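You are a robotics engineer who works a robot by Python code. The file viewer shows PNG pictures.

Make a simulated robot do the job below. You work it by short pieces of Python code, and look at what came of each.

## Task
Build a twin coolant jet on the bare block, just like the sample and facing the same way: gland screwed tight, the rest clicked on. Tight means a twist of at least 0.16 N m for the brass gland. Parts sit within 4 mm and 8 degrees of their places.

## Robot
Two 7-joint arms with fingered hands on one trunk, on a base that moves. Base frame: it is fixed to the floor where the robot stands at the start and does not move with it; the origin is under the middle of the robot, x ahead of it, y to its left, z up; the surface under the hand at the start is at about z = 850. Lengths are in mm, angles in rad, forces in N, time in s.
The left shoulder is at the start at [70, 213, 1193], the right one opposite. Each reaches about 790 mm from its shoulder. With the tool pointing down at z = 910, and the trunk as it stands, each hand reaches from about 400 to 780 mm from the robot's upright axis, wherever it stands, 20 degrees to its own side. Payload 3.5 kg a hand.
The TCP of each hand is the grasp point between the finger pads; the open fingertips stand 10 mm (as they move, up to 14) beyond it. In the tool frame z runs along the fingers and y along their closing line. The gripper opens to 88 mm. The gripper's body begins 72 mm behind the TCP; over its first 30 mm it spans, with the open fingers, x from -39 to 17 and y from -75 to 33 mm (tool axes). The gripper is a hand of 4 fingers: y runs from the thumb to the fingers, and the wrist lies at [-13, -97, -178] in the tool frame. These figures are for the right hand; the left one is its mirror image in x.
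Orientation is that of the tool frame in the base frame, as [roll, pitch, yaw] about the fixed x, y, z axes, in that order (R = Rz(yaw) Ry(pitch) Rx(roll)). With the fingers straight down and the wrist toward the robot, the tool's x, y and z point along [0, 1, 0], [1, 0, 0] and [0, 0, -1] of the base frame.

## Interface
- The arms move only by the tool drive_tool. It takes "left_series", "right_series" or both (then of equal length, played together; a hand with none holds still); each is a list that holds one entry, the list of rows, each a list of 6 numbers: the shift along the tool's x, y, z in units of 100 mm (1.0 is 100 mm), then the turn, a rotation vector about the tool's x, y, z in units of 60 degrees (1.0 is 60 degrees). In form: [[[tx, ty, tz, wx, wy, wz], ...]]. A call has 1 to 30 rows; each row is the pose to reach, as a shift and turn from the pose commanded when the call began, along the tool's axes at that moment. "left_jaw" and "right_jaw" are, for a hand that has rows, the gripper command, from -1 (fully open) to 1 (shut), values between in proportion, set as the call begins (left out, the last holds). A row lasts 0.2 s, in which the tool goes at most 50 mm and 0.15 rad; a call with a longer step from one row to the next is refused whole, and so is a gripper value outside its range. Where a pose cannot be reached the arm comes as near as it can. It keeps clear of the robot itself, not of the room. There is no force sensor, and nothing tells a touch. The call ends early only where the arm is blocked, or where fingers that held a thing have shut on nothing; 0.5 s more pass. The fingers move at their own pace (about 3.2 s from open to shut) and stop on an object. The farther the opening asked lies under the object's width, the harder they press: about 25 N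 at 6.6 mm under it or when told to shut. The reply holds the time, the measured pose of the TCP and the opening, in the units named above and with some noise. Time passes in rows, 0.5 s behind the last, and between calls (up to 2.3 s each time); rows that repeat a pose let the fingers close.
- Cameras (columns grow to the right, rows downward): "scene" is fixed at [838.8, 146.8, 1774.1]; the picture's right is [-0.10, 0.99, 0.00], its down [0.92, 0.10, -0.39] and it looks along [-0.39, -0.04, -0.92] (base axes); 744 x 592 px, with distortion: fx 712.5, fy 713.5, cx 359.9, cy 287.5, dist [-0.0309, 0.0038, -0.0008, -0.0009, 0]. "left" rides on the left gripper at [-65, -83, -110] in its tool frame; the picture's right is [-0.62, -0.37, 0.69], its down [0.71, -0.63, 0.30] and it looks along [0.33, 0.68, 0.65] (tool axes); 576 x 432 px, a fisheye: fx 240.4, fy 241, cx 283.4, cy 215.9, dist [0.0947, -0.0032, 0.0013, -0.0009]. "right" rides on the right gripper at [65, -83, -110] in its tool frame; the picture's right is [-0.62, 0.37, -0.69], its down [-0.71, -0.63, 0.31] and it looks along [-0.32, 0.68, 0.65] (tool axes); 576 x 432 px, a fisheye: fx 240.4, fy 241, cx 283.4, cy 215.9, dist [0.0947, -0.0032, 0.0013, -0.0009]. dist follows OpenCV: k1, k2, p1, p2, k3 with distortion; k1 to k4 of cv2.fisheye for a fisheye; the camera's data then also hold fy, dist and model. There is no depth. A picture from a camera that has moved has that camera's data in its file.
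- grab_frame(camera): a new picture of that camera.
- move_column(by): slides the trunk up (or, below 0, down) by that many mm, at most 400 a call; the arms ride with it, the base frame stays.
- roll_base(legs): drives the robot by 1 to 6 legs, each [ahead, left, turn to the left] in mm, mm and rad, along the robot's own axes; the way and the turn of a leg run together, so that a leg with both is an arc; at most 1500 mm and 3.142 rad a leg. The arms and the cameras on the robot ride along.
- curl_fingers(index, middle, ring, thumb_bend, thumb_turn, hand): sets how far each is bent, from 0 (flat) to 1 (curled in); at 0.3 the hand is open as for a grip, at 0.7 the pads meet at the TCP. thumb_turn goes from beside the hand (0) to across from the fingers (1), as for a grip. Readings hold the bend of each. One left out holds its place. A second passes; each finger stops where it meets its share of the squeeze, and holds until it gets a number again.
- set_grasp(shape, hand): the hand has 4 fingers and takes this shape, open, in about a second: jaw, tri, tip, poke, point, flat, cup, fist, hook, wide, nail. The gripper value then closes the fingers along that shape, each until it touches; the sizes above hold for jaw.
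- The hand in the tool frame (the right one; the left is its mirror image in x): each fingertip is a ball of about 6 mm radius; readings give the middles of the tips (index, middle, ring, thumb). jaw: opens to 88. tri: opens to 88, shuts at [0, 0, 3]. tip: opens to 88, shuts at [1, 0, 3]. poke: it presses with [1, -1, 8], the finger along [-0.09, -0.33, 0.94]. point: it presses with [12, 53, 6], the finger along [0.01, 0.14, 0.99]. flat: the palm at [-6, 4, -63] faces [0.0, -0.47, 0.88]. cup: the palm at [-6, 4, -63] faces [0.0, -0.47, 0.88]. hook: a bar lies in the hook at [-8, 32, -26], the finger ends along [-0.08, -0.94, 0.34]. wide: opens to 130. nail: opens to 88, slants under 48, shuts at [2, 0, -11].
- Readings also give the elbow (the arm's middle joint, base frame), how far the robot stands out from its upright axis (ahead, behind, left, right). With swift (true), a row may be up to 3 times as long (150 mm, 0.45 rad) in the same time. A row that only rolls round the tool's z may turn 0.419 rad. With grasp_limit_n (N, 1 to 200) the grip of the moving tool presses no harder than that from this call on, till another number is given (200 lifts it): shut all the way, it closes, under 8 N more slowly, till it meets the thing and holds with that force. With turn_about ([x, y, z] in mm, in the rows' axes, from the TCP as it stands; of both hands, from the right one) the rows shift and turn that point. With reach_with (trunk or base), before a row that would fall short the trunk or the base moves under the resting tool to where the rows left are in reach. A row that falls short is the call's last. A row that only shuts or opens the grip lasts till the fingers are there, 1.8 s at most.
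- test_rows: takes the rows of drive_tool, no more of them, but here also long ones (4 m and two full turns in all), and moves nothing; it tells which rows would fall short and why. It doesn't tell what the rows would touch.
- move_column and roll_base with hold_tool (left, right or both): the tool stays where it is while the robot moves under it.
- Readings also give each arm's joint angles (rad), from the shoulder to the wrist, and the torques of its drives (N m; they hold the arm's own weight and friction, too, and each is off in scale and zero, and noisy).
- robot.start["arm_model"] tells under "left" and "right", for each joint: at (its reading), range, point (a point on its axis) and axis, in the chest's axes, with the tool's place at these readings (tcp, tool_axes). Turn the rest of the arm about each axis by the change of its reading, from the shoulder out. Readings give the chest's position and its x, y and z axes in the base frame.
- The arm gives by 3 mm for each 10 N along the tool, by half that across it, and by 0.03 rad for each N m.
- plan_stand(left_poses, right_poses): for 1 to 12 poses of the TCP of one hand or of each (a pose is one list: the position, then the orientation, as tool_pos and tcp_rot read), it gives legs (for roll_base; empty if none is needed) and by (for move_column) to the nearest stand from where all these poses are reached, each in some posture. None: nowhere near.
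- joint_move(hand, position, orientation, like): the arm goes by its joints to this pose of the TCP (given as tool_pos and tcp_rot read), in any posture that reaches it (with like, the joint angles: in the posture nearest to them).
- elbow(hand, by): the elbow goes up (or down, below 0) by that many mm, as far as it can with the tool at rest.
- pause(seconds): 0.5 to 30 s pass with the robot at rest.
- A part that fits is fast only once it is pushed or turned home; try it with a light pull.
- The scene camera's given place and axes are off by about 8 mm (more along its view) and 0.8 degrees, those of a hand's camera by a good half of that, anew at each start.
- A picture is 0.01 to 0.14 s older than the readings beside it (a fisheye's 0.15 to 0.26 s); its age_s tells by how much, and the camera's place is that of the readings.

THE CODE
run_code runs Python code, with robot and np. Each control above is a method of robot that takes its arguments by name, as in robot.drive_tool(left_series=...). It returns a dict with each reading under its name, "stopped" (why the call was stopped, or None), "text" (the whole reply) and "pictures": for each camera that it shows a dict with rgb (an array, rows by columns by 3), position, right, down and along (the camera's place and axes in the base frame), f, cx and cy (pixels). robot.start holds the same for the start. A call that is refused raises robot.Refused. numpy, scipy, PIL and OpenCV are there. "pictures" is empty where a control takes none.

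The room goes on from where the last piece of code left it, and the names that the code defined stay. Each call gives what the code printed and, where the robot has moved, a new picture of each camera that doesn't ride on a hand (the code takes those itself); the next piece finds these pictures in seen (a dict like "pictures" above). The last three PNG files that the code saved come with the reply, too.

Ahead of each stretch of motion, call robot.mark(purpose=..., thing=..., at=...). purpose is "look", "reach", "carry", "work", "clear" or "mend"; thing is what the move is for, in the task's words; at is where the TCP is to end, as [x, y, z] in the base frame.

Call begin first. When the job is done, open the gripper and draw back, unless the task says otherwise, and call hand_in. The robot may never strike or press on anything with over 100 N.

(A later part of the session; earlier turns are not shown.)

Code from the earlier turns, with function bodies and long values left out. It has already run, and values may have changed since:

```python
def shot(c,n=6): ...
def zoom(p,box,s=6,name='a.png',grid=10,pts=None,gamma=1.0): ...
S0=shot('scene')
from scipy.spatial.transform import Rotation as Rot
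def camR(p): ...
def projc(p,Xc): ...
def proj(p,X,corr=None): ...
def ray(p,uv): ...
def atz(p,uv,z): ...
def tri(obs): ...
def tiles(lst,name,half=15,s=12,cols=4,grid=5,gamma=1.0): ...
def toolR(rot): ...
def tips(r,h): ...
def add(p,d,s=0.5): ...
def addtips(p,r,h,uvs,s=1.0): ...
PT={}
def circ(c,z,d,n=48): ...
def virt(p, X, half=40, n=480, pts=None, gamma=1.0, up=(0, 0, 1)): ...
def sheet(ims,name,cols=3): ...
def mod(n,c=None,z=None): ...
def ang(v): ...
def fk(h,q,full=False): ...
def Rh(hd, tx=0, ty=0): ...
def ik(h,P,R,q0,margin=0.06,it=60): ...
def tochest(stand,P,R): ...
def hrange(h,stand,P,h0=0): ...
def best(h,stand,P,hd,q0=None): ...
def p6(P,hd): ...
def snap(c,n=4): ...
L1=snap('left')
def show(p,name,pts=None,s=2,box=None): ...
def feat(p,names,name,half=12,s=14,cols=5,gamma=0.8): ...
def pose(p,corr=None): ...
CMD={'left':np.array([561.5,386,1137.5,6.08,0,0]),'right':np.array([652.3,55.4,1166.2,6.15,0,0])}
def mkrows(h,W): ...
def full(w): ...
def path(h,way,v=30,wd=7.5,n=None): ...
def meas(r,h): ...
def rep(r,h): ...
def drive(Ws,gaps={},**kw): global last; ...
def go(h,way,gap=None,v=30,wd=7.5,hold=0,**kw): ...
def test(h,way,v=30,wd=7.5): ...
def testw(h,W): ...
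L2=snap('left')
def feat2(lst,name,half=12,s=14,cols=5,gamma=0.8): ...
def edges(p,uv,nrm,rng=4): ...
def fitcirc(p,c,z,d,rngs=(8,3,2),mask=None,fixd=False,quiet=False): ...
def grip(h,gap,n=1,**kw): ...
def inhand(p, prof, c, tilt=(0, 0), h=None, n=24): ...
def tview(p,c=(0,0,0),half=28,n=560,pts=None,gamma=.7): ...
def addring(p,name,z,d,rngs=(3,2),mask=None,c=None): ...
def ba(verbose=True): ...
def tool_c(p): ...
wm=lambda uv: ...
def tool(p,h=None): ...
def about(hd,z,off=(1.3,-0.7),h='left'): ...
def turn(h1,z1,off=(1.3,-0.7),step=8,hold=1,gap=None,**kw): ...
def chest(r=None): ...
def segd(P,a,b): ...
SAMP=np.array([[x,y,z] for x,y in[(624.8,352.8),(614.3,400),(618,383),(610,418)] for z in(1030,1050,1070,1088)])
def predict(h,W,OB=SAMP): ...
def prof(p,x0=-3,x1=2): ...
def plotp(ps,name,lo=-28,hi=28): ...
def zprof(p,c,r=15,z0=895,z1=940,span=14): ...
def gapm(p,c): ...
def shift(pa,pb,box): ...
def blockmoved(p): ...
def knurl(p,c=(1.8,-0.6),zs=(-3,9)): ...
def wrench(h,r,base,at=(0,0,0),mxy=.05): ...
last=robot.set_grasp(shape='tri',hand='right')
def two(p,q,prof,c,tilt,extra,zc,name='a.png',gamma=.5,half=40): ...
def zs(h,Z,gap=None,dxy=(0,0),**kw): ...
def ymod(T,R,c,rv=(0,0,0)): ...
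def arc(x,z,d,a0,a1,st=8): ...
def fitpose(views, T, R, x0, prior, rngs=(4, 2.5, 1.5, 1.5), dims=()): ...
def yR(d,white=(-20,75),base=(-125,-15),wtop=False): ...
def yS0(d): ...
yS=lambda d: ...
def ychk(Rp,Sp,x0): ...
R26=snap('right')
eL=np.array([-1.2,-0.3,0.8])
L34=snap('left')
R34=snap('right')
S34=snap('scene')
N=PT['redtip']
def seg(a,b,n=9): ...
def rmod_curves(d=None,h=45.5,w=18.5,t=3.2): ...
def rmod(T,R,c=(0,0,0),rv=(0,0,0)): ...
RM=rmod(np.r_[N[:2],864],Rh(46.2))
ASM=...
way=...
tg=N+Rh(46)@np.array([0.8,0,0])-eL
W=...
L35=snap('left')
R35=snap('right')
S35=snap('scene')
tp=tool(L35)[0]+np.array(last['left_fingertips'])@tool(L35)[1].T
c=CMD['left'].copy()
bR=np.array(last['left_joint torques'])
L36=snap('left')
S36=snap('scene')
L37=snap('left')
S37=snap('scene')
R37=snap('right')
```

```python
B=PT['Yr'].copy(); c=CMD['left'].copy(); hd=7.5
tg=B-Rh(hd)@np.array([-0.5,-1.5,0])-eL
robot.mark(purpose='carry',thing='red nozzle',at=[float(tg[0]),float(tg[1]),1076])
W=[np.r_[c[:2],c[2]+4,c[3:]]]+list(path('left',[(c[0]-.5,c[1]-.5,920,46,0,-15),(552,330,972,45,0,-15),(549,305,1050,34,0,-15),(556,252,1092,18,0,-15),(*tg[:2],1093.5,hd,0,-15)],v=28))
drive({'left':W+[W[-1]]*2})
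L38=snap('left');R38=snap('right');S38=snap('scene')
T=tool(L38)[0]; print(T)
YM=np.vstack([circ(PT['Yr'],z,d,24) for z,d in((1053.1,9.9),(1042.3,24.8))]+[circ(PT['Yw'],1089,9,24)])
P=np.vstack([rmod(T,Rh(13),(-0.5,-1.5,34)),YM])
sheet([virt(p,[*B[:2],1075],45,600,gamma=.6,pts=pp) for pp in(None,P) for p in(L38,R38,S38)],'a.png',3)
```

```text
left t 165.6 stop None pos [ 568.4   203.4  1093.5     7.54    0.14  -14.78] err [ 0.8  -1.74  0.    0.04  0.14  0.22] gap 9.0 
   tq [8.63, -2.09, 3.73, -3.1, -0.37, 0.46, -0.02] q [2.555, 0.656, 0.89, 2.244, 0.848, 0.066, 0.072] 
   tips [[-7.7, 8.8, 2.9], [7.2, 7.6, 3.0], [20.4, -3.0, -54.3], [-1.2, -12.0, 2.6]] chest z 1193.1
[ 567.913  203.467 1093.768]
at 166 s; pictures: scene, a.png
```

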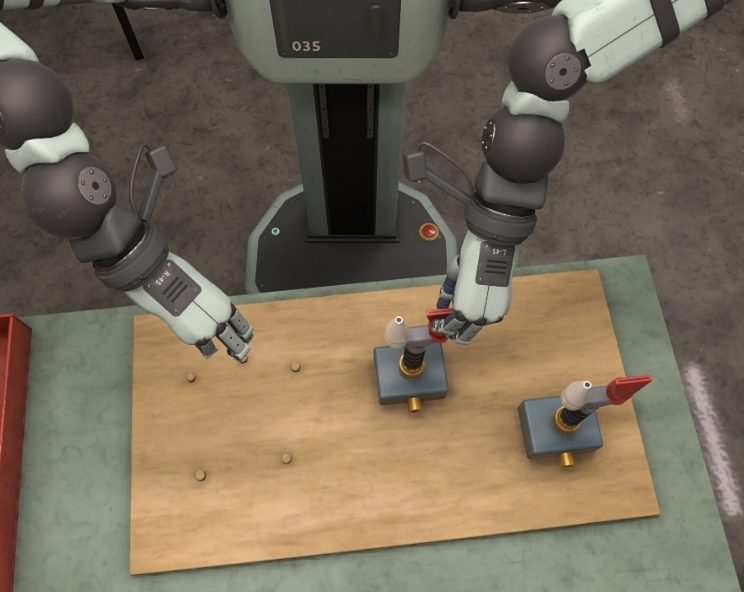

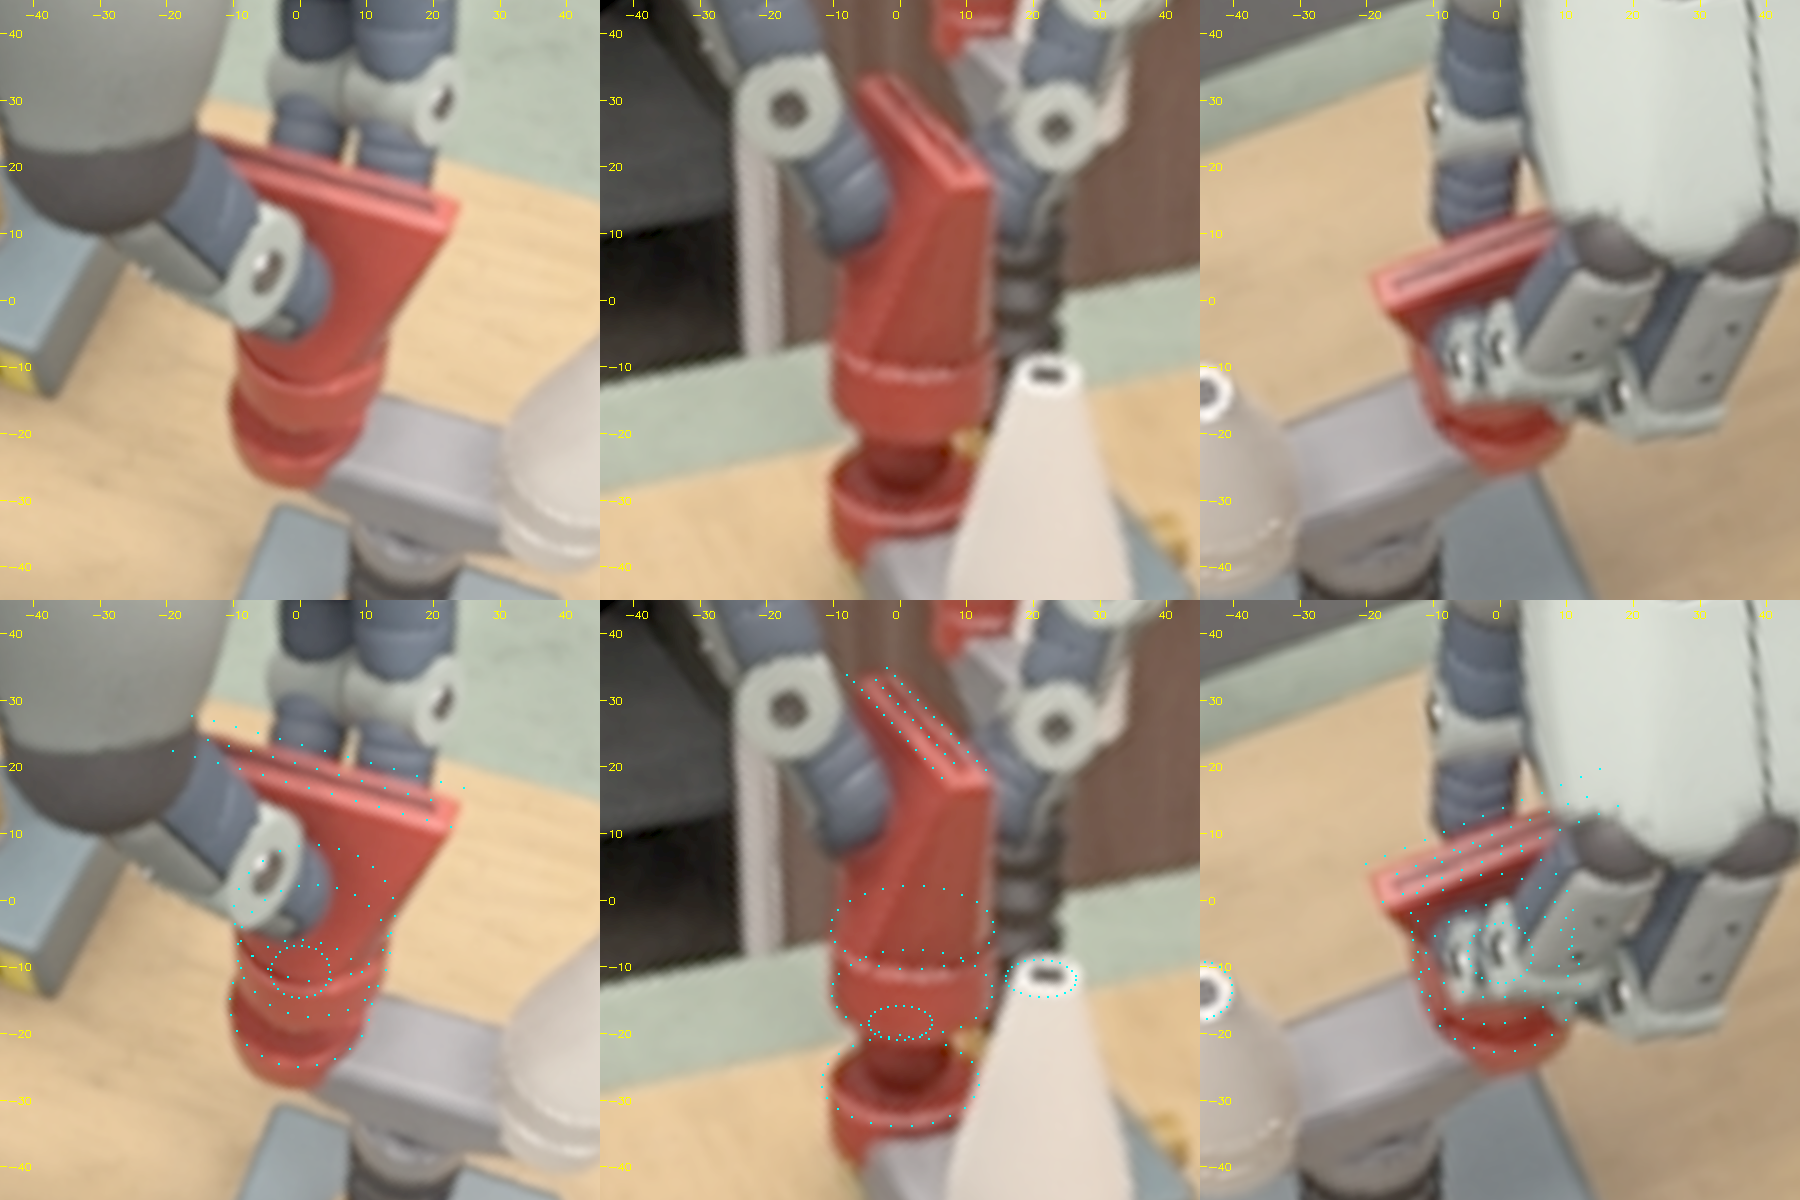

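```python
bR=np.array(last['left_joint torques'])
robot.mark(purpose='work',thing='red nozzle',at=[566.8,205.3,1076.5])
zs('left',[1091,1087,1083,1079.5,1076.5,1074,1074],dxy=(-0.9,1.9)); print(wrench('left',last,bR,(9,-1.5,32)))
L39=snap('left');R39=snap('right');S39=snap('scene')
P=rmod(np.r_[B[:2],1043],Rh(12.6))
sheet([virt(p,[*B[:2],1062],40,600,gamma=.6,pts=pp) for pp in(None,P) for p in(L39,R39,S39)],'a.png',3)
```

```text
left t 167.1 stop None pos [ 567.    205.8  1077.      7.54   -0.09  -14.84] err [ 0.3  -1.24  3.    0.04 -0.09  0.16] gap 10.1 
   tq [6.38, -2.84, 1.96, -2.09, 0.09, -0.4, -0.12] q [2.522, 0.661, 0.867, 2.265, 0.827, 0.126, 0.065] 
   tips [[-7.8, 9.0, 2.1], [7.2, 7.6, 3.0], [21.6, -3.0, -56.1], [-1.2, -12.0, 2.6]] chest z 1193.4
(array([-0.82,  0.19, -5.56,  0.  ,  0.01,  0.  ]), array([0.97, 0.55, 1.1 , 0.05, 0.05, 0.07]), array([-0.1,  0.8,  0.3,  1.4,  0.1,  1. ,  0. ]))
at 167 s; pictures: scene, a.png
```

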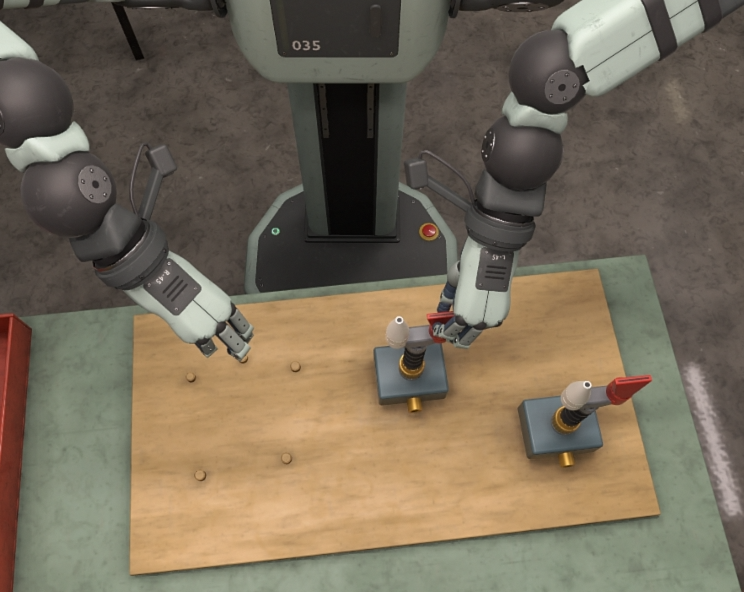

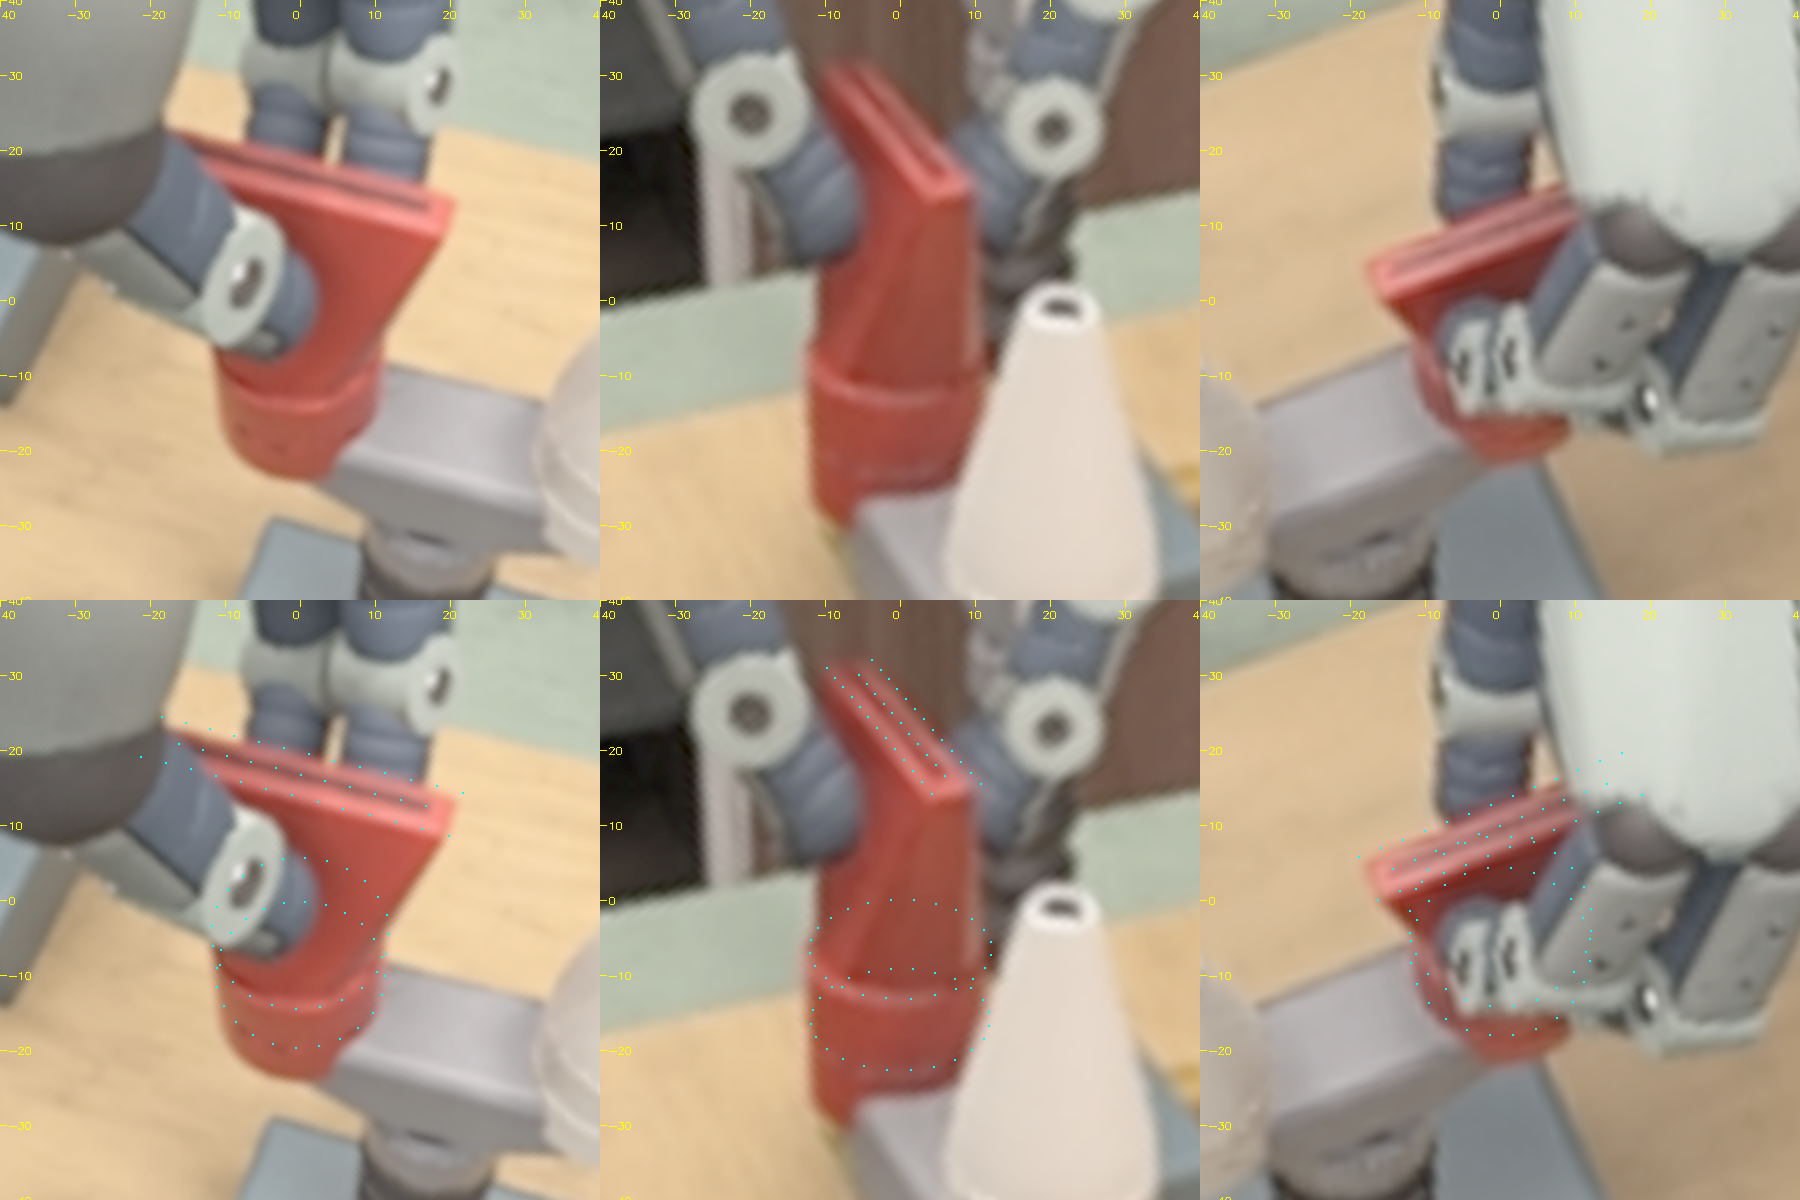

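```python
zs('left',[1072.3,1070.8,1070.8]); print(wrench('left',last,bR,(9,-1.5,32)))
L40=snap('left');R40=snap('right')
zs('left',[1073.8,1076.8,1079.4,1079.4]); print(wrench('left',last,bR,(9,-1.5,32)))
L41=snap('left');R41=snap('right')
sheet([tview(p,(6,0,22),30,600,gamma=.7) for p in(L39,L40,L41)]+[virt(p,[*B[:2],1055],30,600,gamma=.7) for p in(R39,R40,R41)],'a.png',3)
```

```text
left t 167.8 stop None pos [ 566.9   205.8  1076.5     7.39   -0.36  -15.07] err [ 0.2  -1.24  5.7  -0.11 -0.36 -0.07] gap 10.3 
   tq [4.52, -3.79, 0.99, -0.43, 0.29, -0.97, -0.19] q [2.52, 0.663, 0.866, 2.267, 0.824, 0.134, 0.065] 
   tips [[-7.9, 8.4, 1.8], [7.2, 7.6, 3.0], [21.6, -3.0, -56.1], [-1.2, -12.0, 2.6]] chest z 1193.8
(array([ -1.69,  -0.52, -10.16,   0.01,   0.  ,  -0.03]), array([0.98, 0.55, 1.1 , 0.05, 0.05, 0.07]), array([-0.3,  1.9, -0.2,  0.7, -0.3,  0.4, -0.1]))
left t 168.9 stop None pos [ 566.1   204.9  1079.1     7.45    0.25  -14.84] err [-0.6  -2.14 -0.3  -0.05  0.25  0.16] gap 10.1 
   tq [9.65, -2.8, 4.18, -2.63, -0.32, 0.45, 0.05] q [2.532, 0.658, 0.869, 2.269, 0.833, 0.113, 0.073] 
   tips [[-7.7, 8.7, 2.9], [7.2, 7.6, 3.0], [21.6, -3.0, -56.1], [-1.2, -12.0, 2.6]] chest z 1193.1
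(array([-2.  ,  0.26,  2.56,  0.02, -0.01,  0.08]), array([0.96, 0.55, 1.1 , 0.05, 0.05, 0.07]), array([-0.8,  2.2, -0. , -1.1, -0.4, -0.8, -0.2]))
at 169 s; pictures: scene, a.png
```

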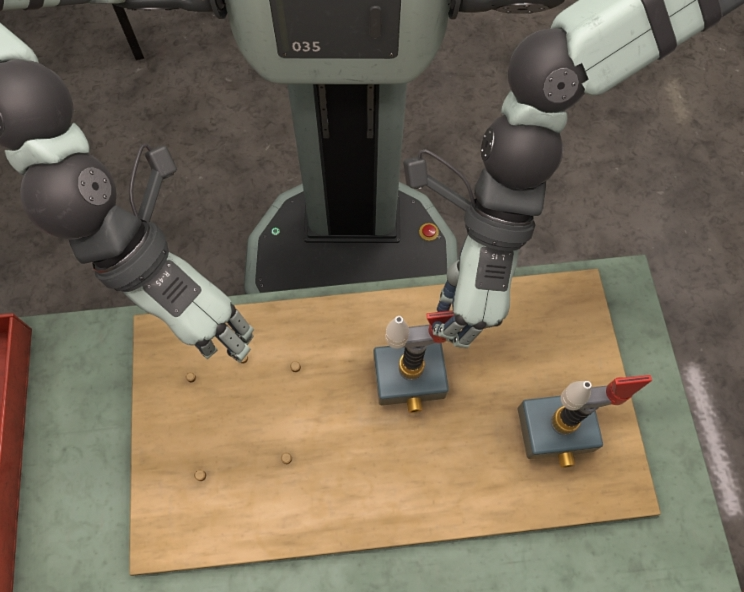

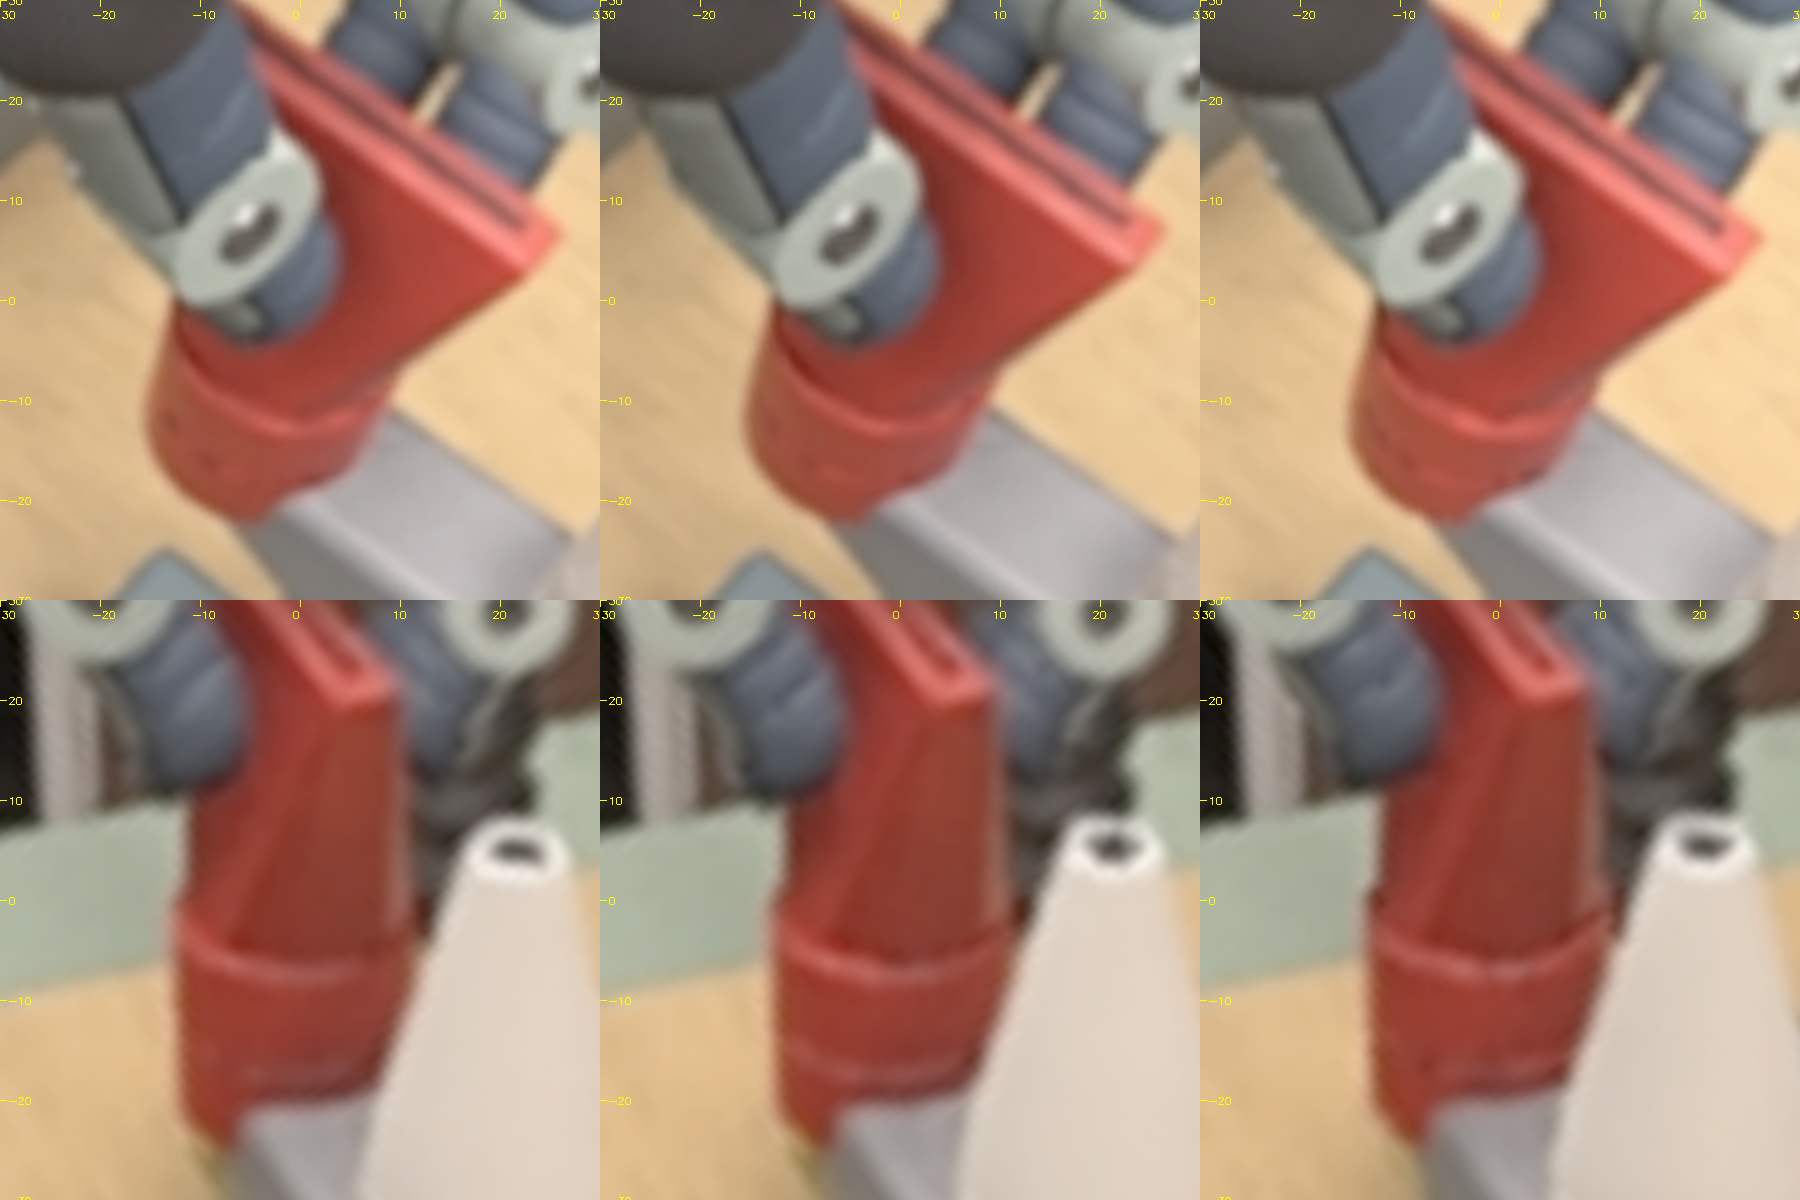

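```python
zs('left',[1081,1081]); print(wrench('left',last,bR,(9,-1.5,32)))
L42=snap('left');R42=snap('right')
sheet([tview(L42,(6,0,22),30,600,gamma=.7),virt(R42,[*B[:2],1055],30,600,gamma=.7)],'a.png',2)
```

```text
left t 169.3 stop None pos [ 566.3   205.3  1079.5     7.45    0.25  -14.84] err [-0.4  -1.74 -1.5  -0.05  0.25  0.16] gap 9.7 
   tq [10.01, -1.96, 4.34, -3.41, -0.23, 0.67, 0.04] q [2.532, 0.66, 0.869, 2.267, 0.833, 0.112, 0.07] 
   tips [[-7.7, 8.7, 2.9], [7.2, 7.6, 3.0], [21.6, -3.0, -56.1], [-1.2, -12.0, 2.6]] chest z 1193.1
(array([-1.3 ,  1.05,  3.77,  0.01, -0.  ,  0.09]), array([0.96, 0.55, 1.1 , 0.05, 0.05, 0.07]), array([-0.2,  0.6, -0.1, -0.6, -0.2, -0.4, -0.1]))
at 169 s; pictures: scene, a.png
```

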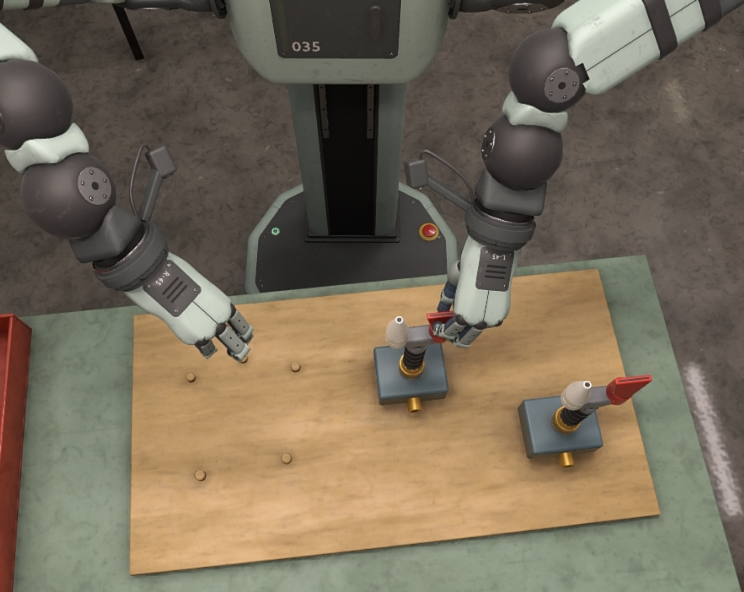

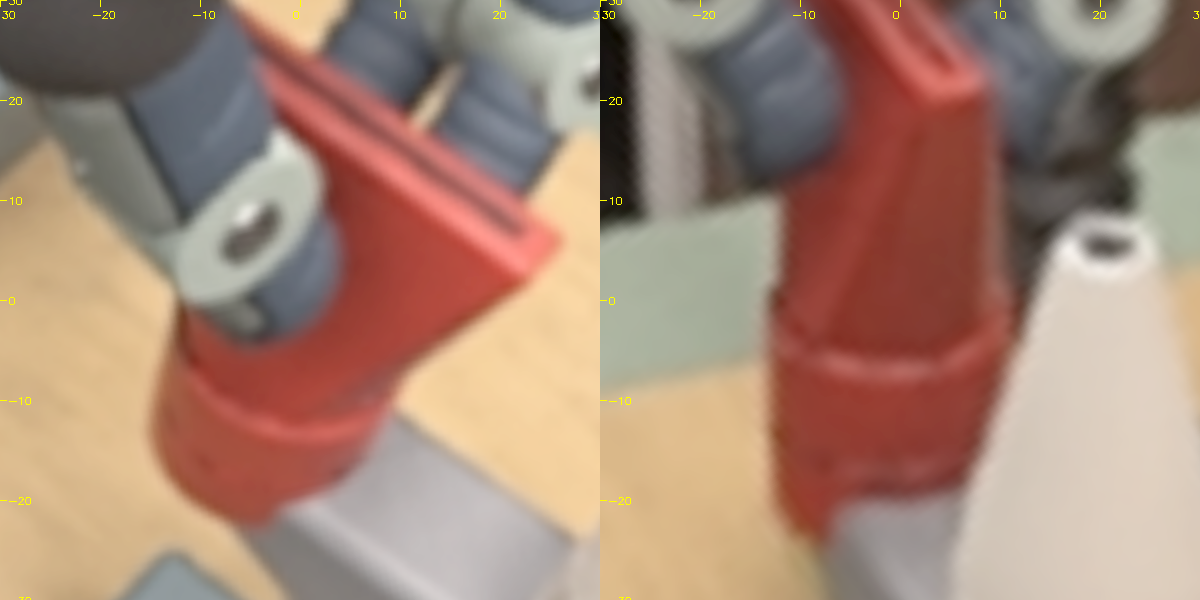

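```python
robot.mark(purpose='clear',thing='red nozzle',at=[548,272,1175])
c=CMD['left'].copy()
zs('left',[1077.8],gap=50)
if last['left_finger_gap']<25: grip('left',50,1)
go('left',[(c[0],c[1]+8,1120,7,0,-11),(548,272,1175,0,0,0)],gap=88,v=26,hold=2)
L43=snap('left');R43=snap('right');S43=snap('scene',6)
def fullmod(c,hd=12.55):
    uu=Rh(hd)[:,0]; cw=np.r_[c[:2],0]-24*uu; cr=np.r_[c[:2],0]+24*uu
    return np.vstack([circ(c,908.3,30.8,24),circ(c,937,24,24),circ(cw,1089,9,16),circ(cw,1054.5,24.6,24),rmod(np.r_[cr[:2],1043.3],Rh(hd))])
cb=PT['stud'];cs=np.array([619.4,376.1])
sheet([virt(p,[*c_[:2],1020],75,600,gamma=.7,pts=fullmod(c_)) for c_ in(cb,cs) for p in(S43,L43,R43)],'a.png',3)
zoom(S43,(370,295,480,415),11,'b.png',grid=5)
zoom(S43,(510,355,665,475),9,'c.png')
print('sample shift',shift(S0,S43,(560,368,660,470)),'block shift',blockmoved(S43))
```

```text
left t 170.0 stop None pos [ 565.9   205.2  1078.7     7.48    0.14  -14.84] err [-0.8  -1.84  0.9  -0.02  0.14  0.16] gap 12.3 
   tq [7.93, -2.8, 3.4, -2.63, -0.23, 0.08, -0.04] q [2.531, 0.66, 0.867, 2.269, 0.831, 0.119, 0.072] 
   tips [[-8.4, 9.6, 3.0], [6.8, 10.5, 4.0], [21.6, -3.0, -56.1], [-0.8, -13.3, 2.4]] chest z 1193.2
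left t 170.7 stop None pos [ 565.9   205.9  1077.5     7.45    0.25  -14.84] err [-0.8  -1.14 -0.3  -0.05  0.25  0.16] gap 44.5 
   tq [9.03, -3.26, 4.17, -2.88, -0.32, 0.41, 0.02] q [2.527, 0.66, 0.866, 2.269, 0.829, 0.12, 0.07] 
   tips [[-7.3, 30.4, 3.9], [7.1, 29.8, 3.1], [20.4, -5.2, -49.4], [0.4, -30.3, 1.8]] chest z 1193.2
left t 172.5 stop None pos [ 547.    270.2  1173.9     0.24    0.15   -0.17] err [-1.   -1.8  -1.1   0.24  0.15 -0.17] gap 83.0 
   tq [7.66, -4.56, 3.52, -3.65, -0.34, 0.39, 0.04] q [2.735, 0.759, 1.0, 2.135, 1.147, -0.227, -0.328] 
   tips [[-7.3, 48.9, 2.7], [6.6, 50.2, 2.4], [21.3, -5.6, -46.2], [0.3, -50.3, 1.3]] chest z 1192.6
sample shift (array([0.02, 0.02], dtype=float32), 1.0) block shift 0.09
at 173 s; pictures: scene, a.png, b.png, c.png
```

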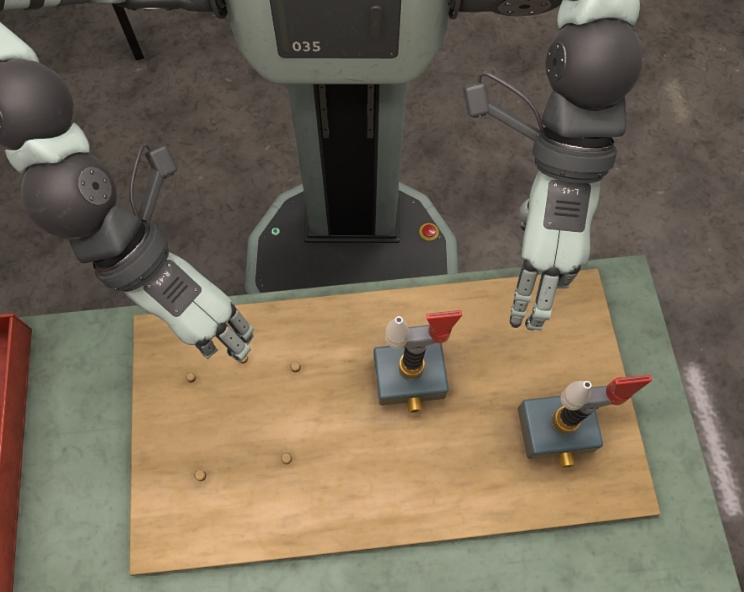

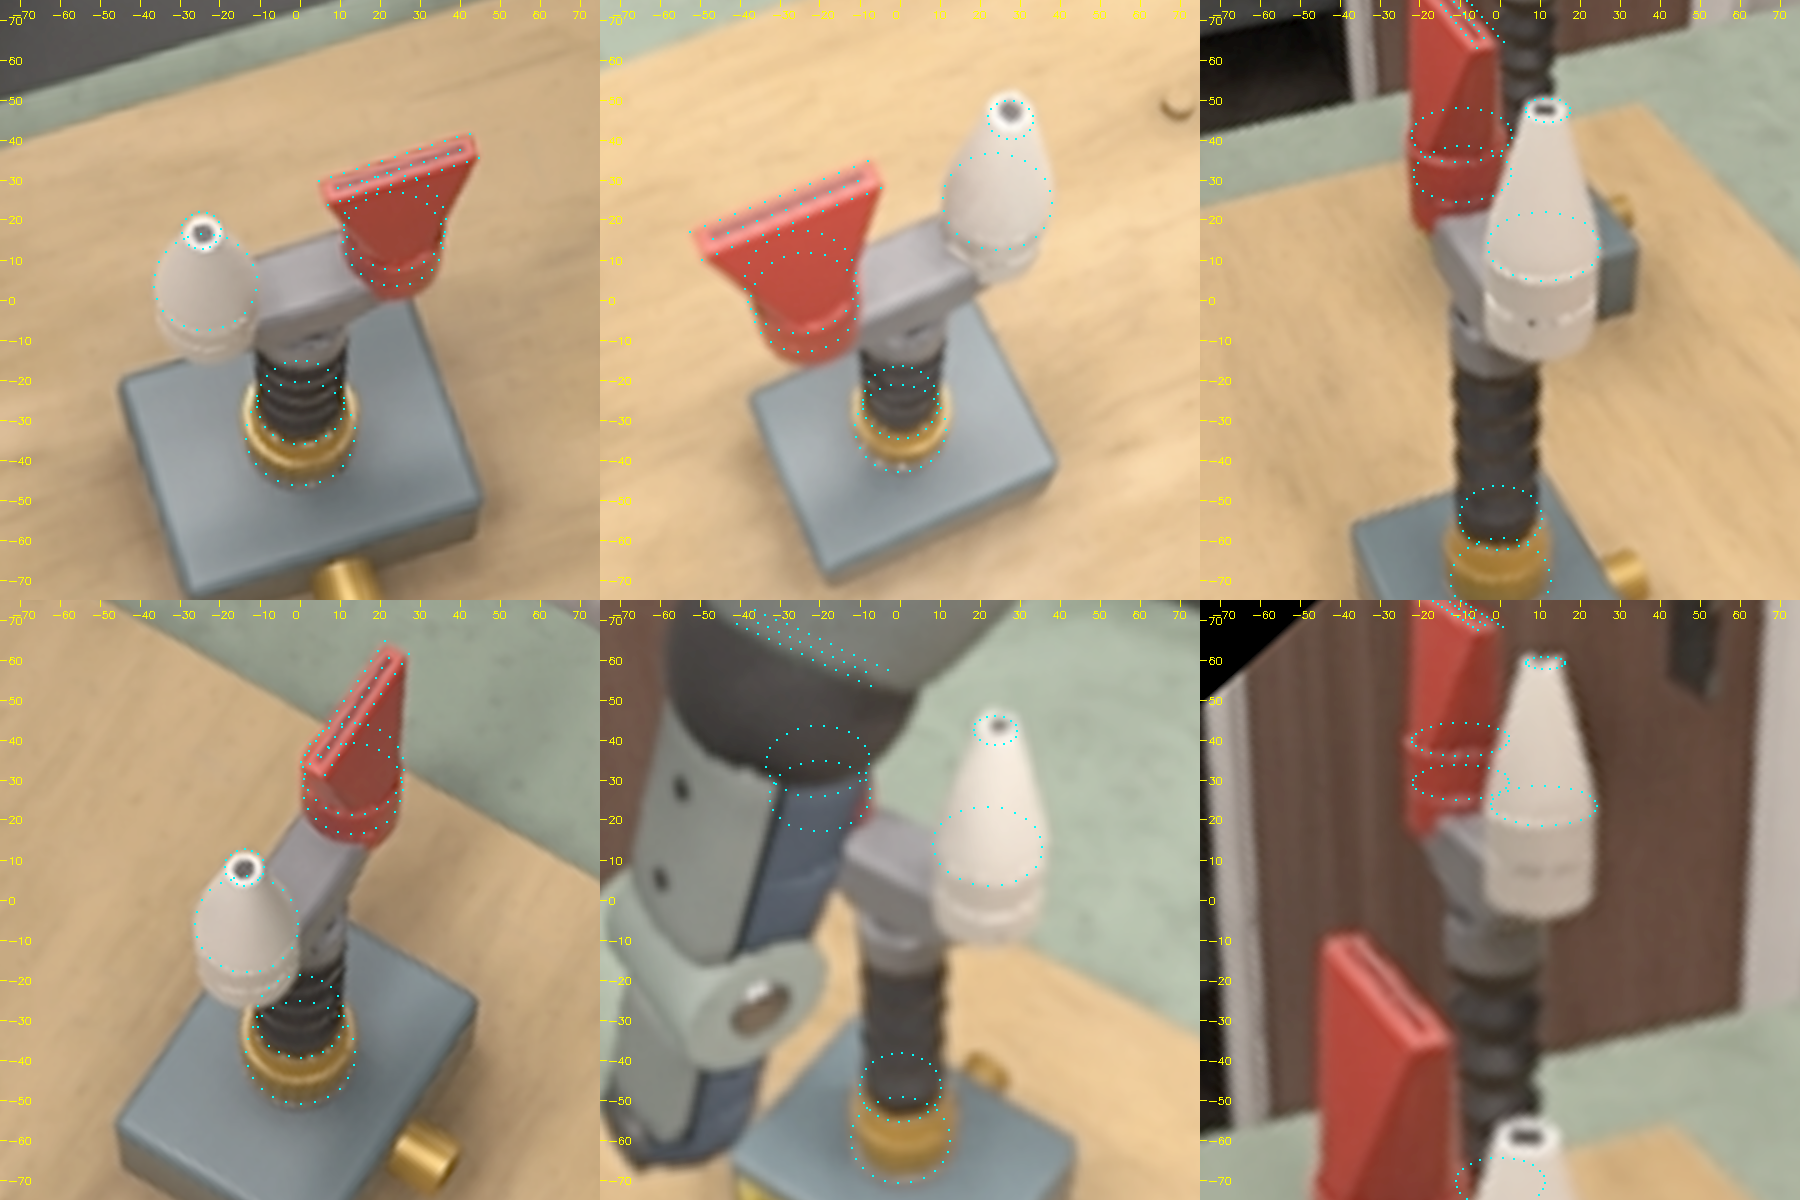

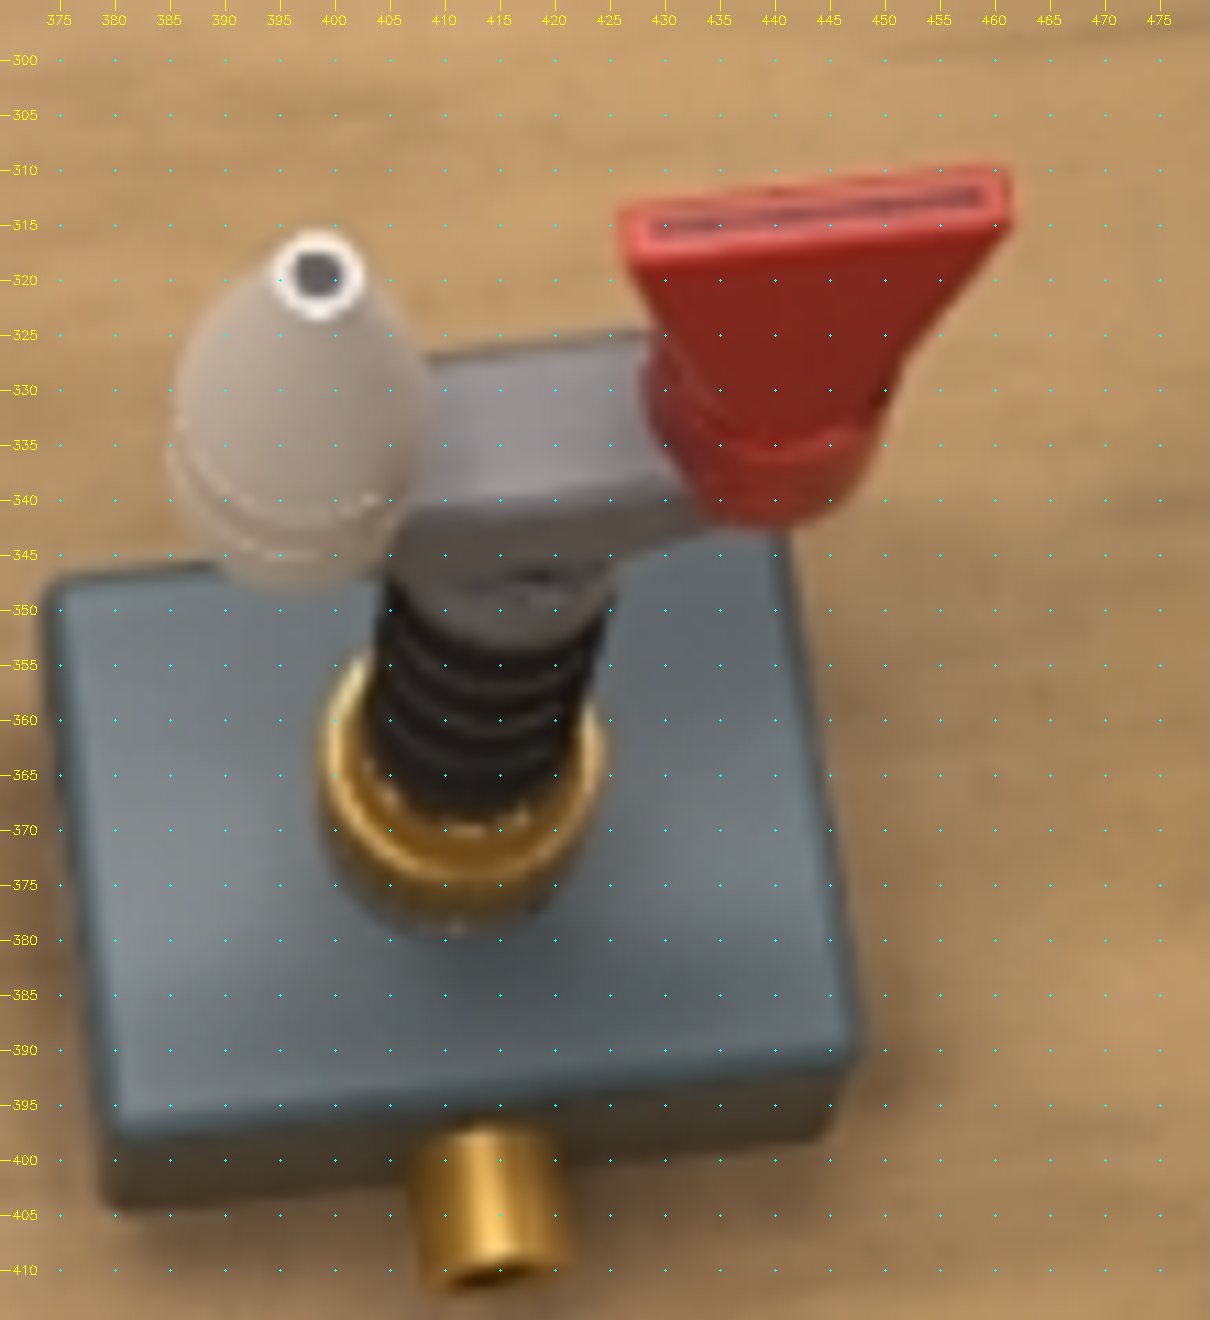

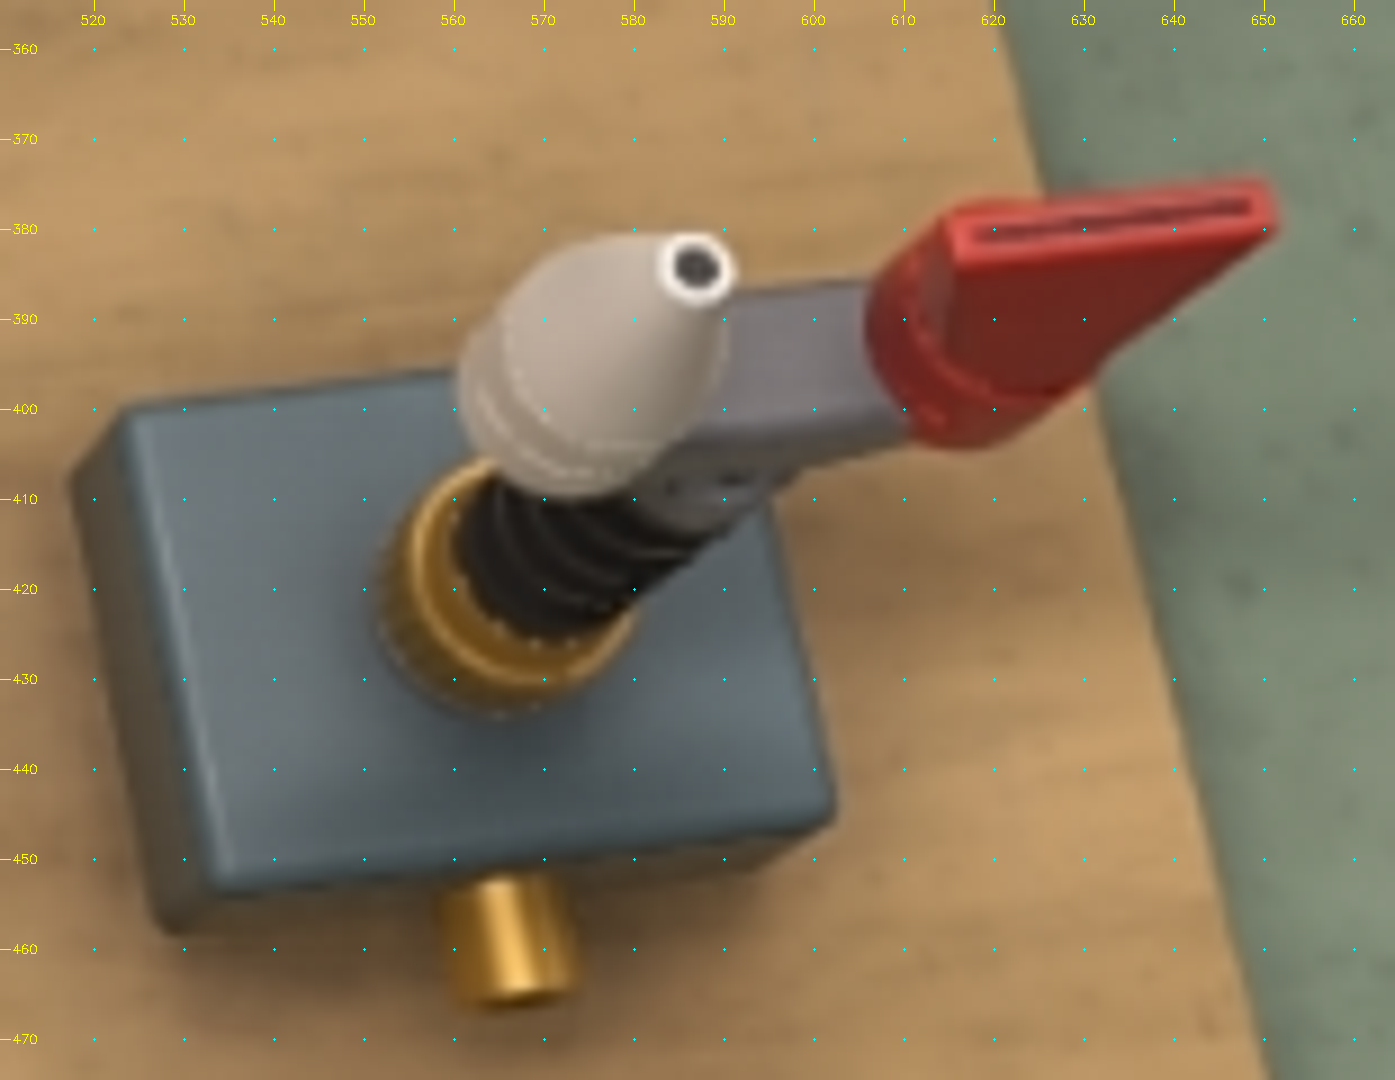

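```python
for nm,c_,w,a,b in[('build',cb,(398.5,319.4),(428.7,315.6),(458.8,312.3)),('sample',cs,(586.8,384.2),(617.7,380.8),(648.5,377.3))]:
    w,a,b=[atz(S43,q,1089) for q in(w,a,b)]; m=(a+b)/2
    print(nm,'white',(w[:2]-c_[:2]).round(1),'red',(m[:2]-c_[:2]).round(1),'Y heading',round(ang(m-w),1),'slot',round(ang(b-a),1))
```

```text
build white [  6.  -22.9] red [-5.2 23.5] Y heading 103.6 slot 103.0
sample white [  5.6 -24. ] red [-4.8 22.7] Y heading 102.6 slot 102.7
at 173 s; pictures: none, as the robot has not moved
```

Request:
hand_in()

```text
Handed in.
```

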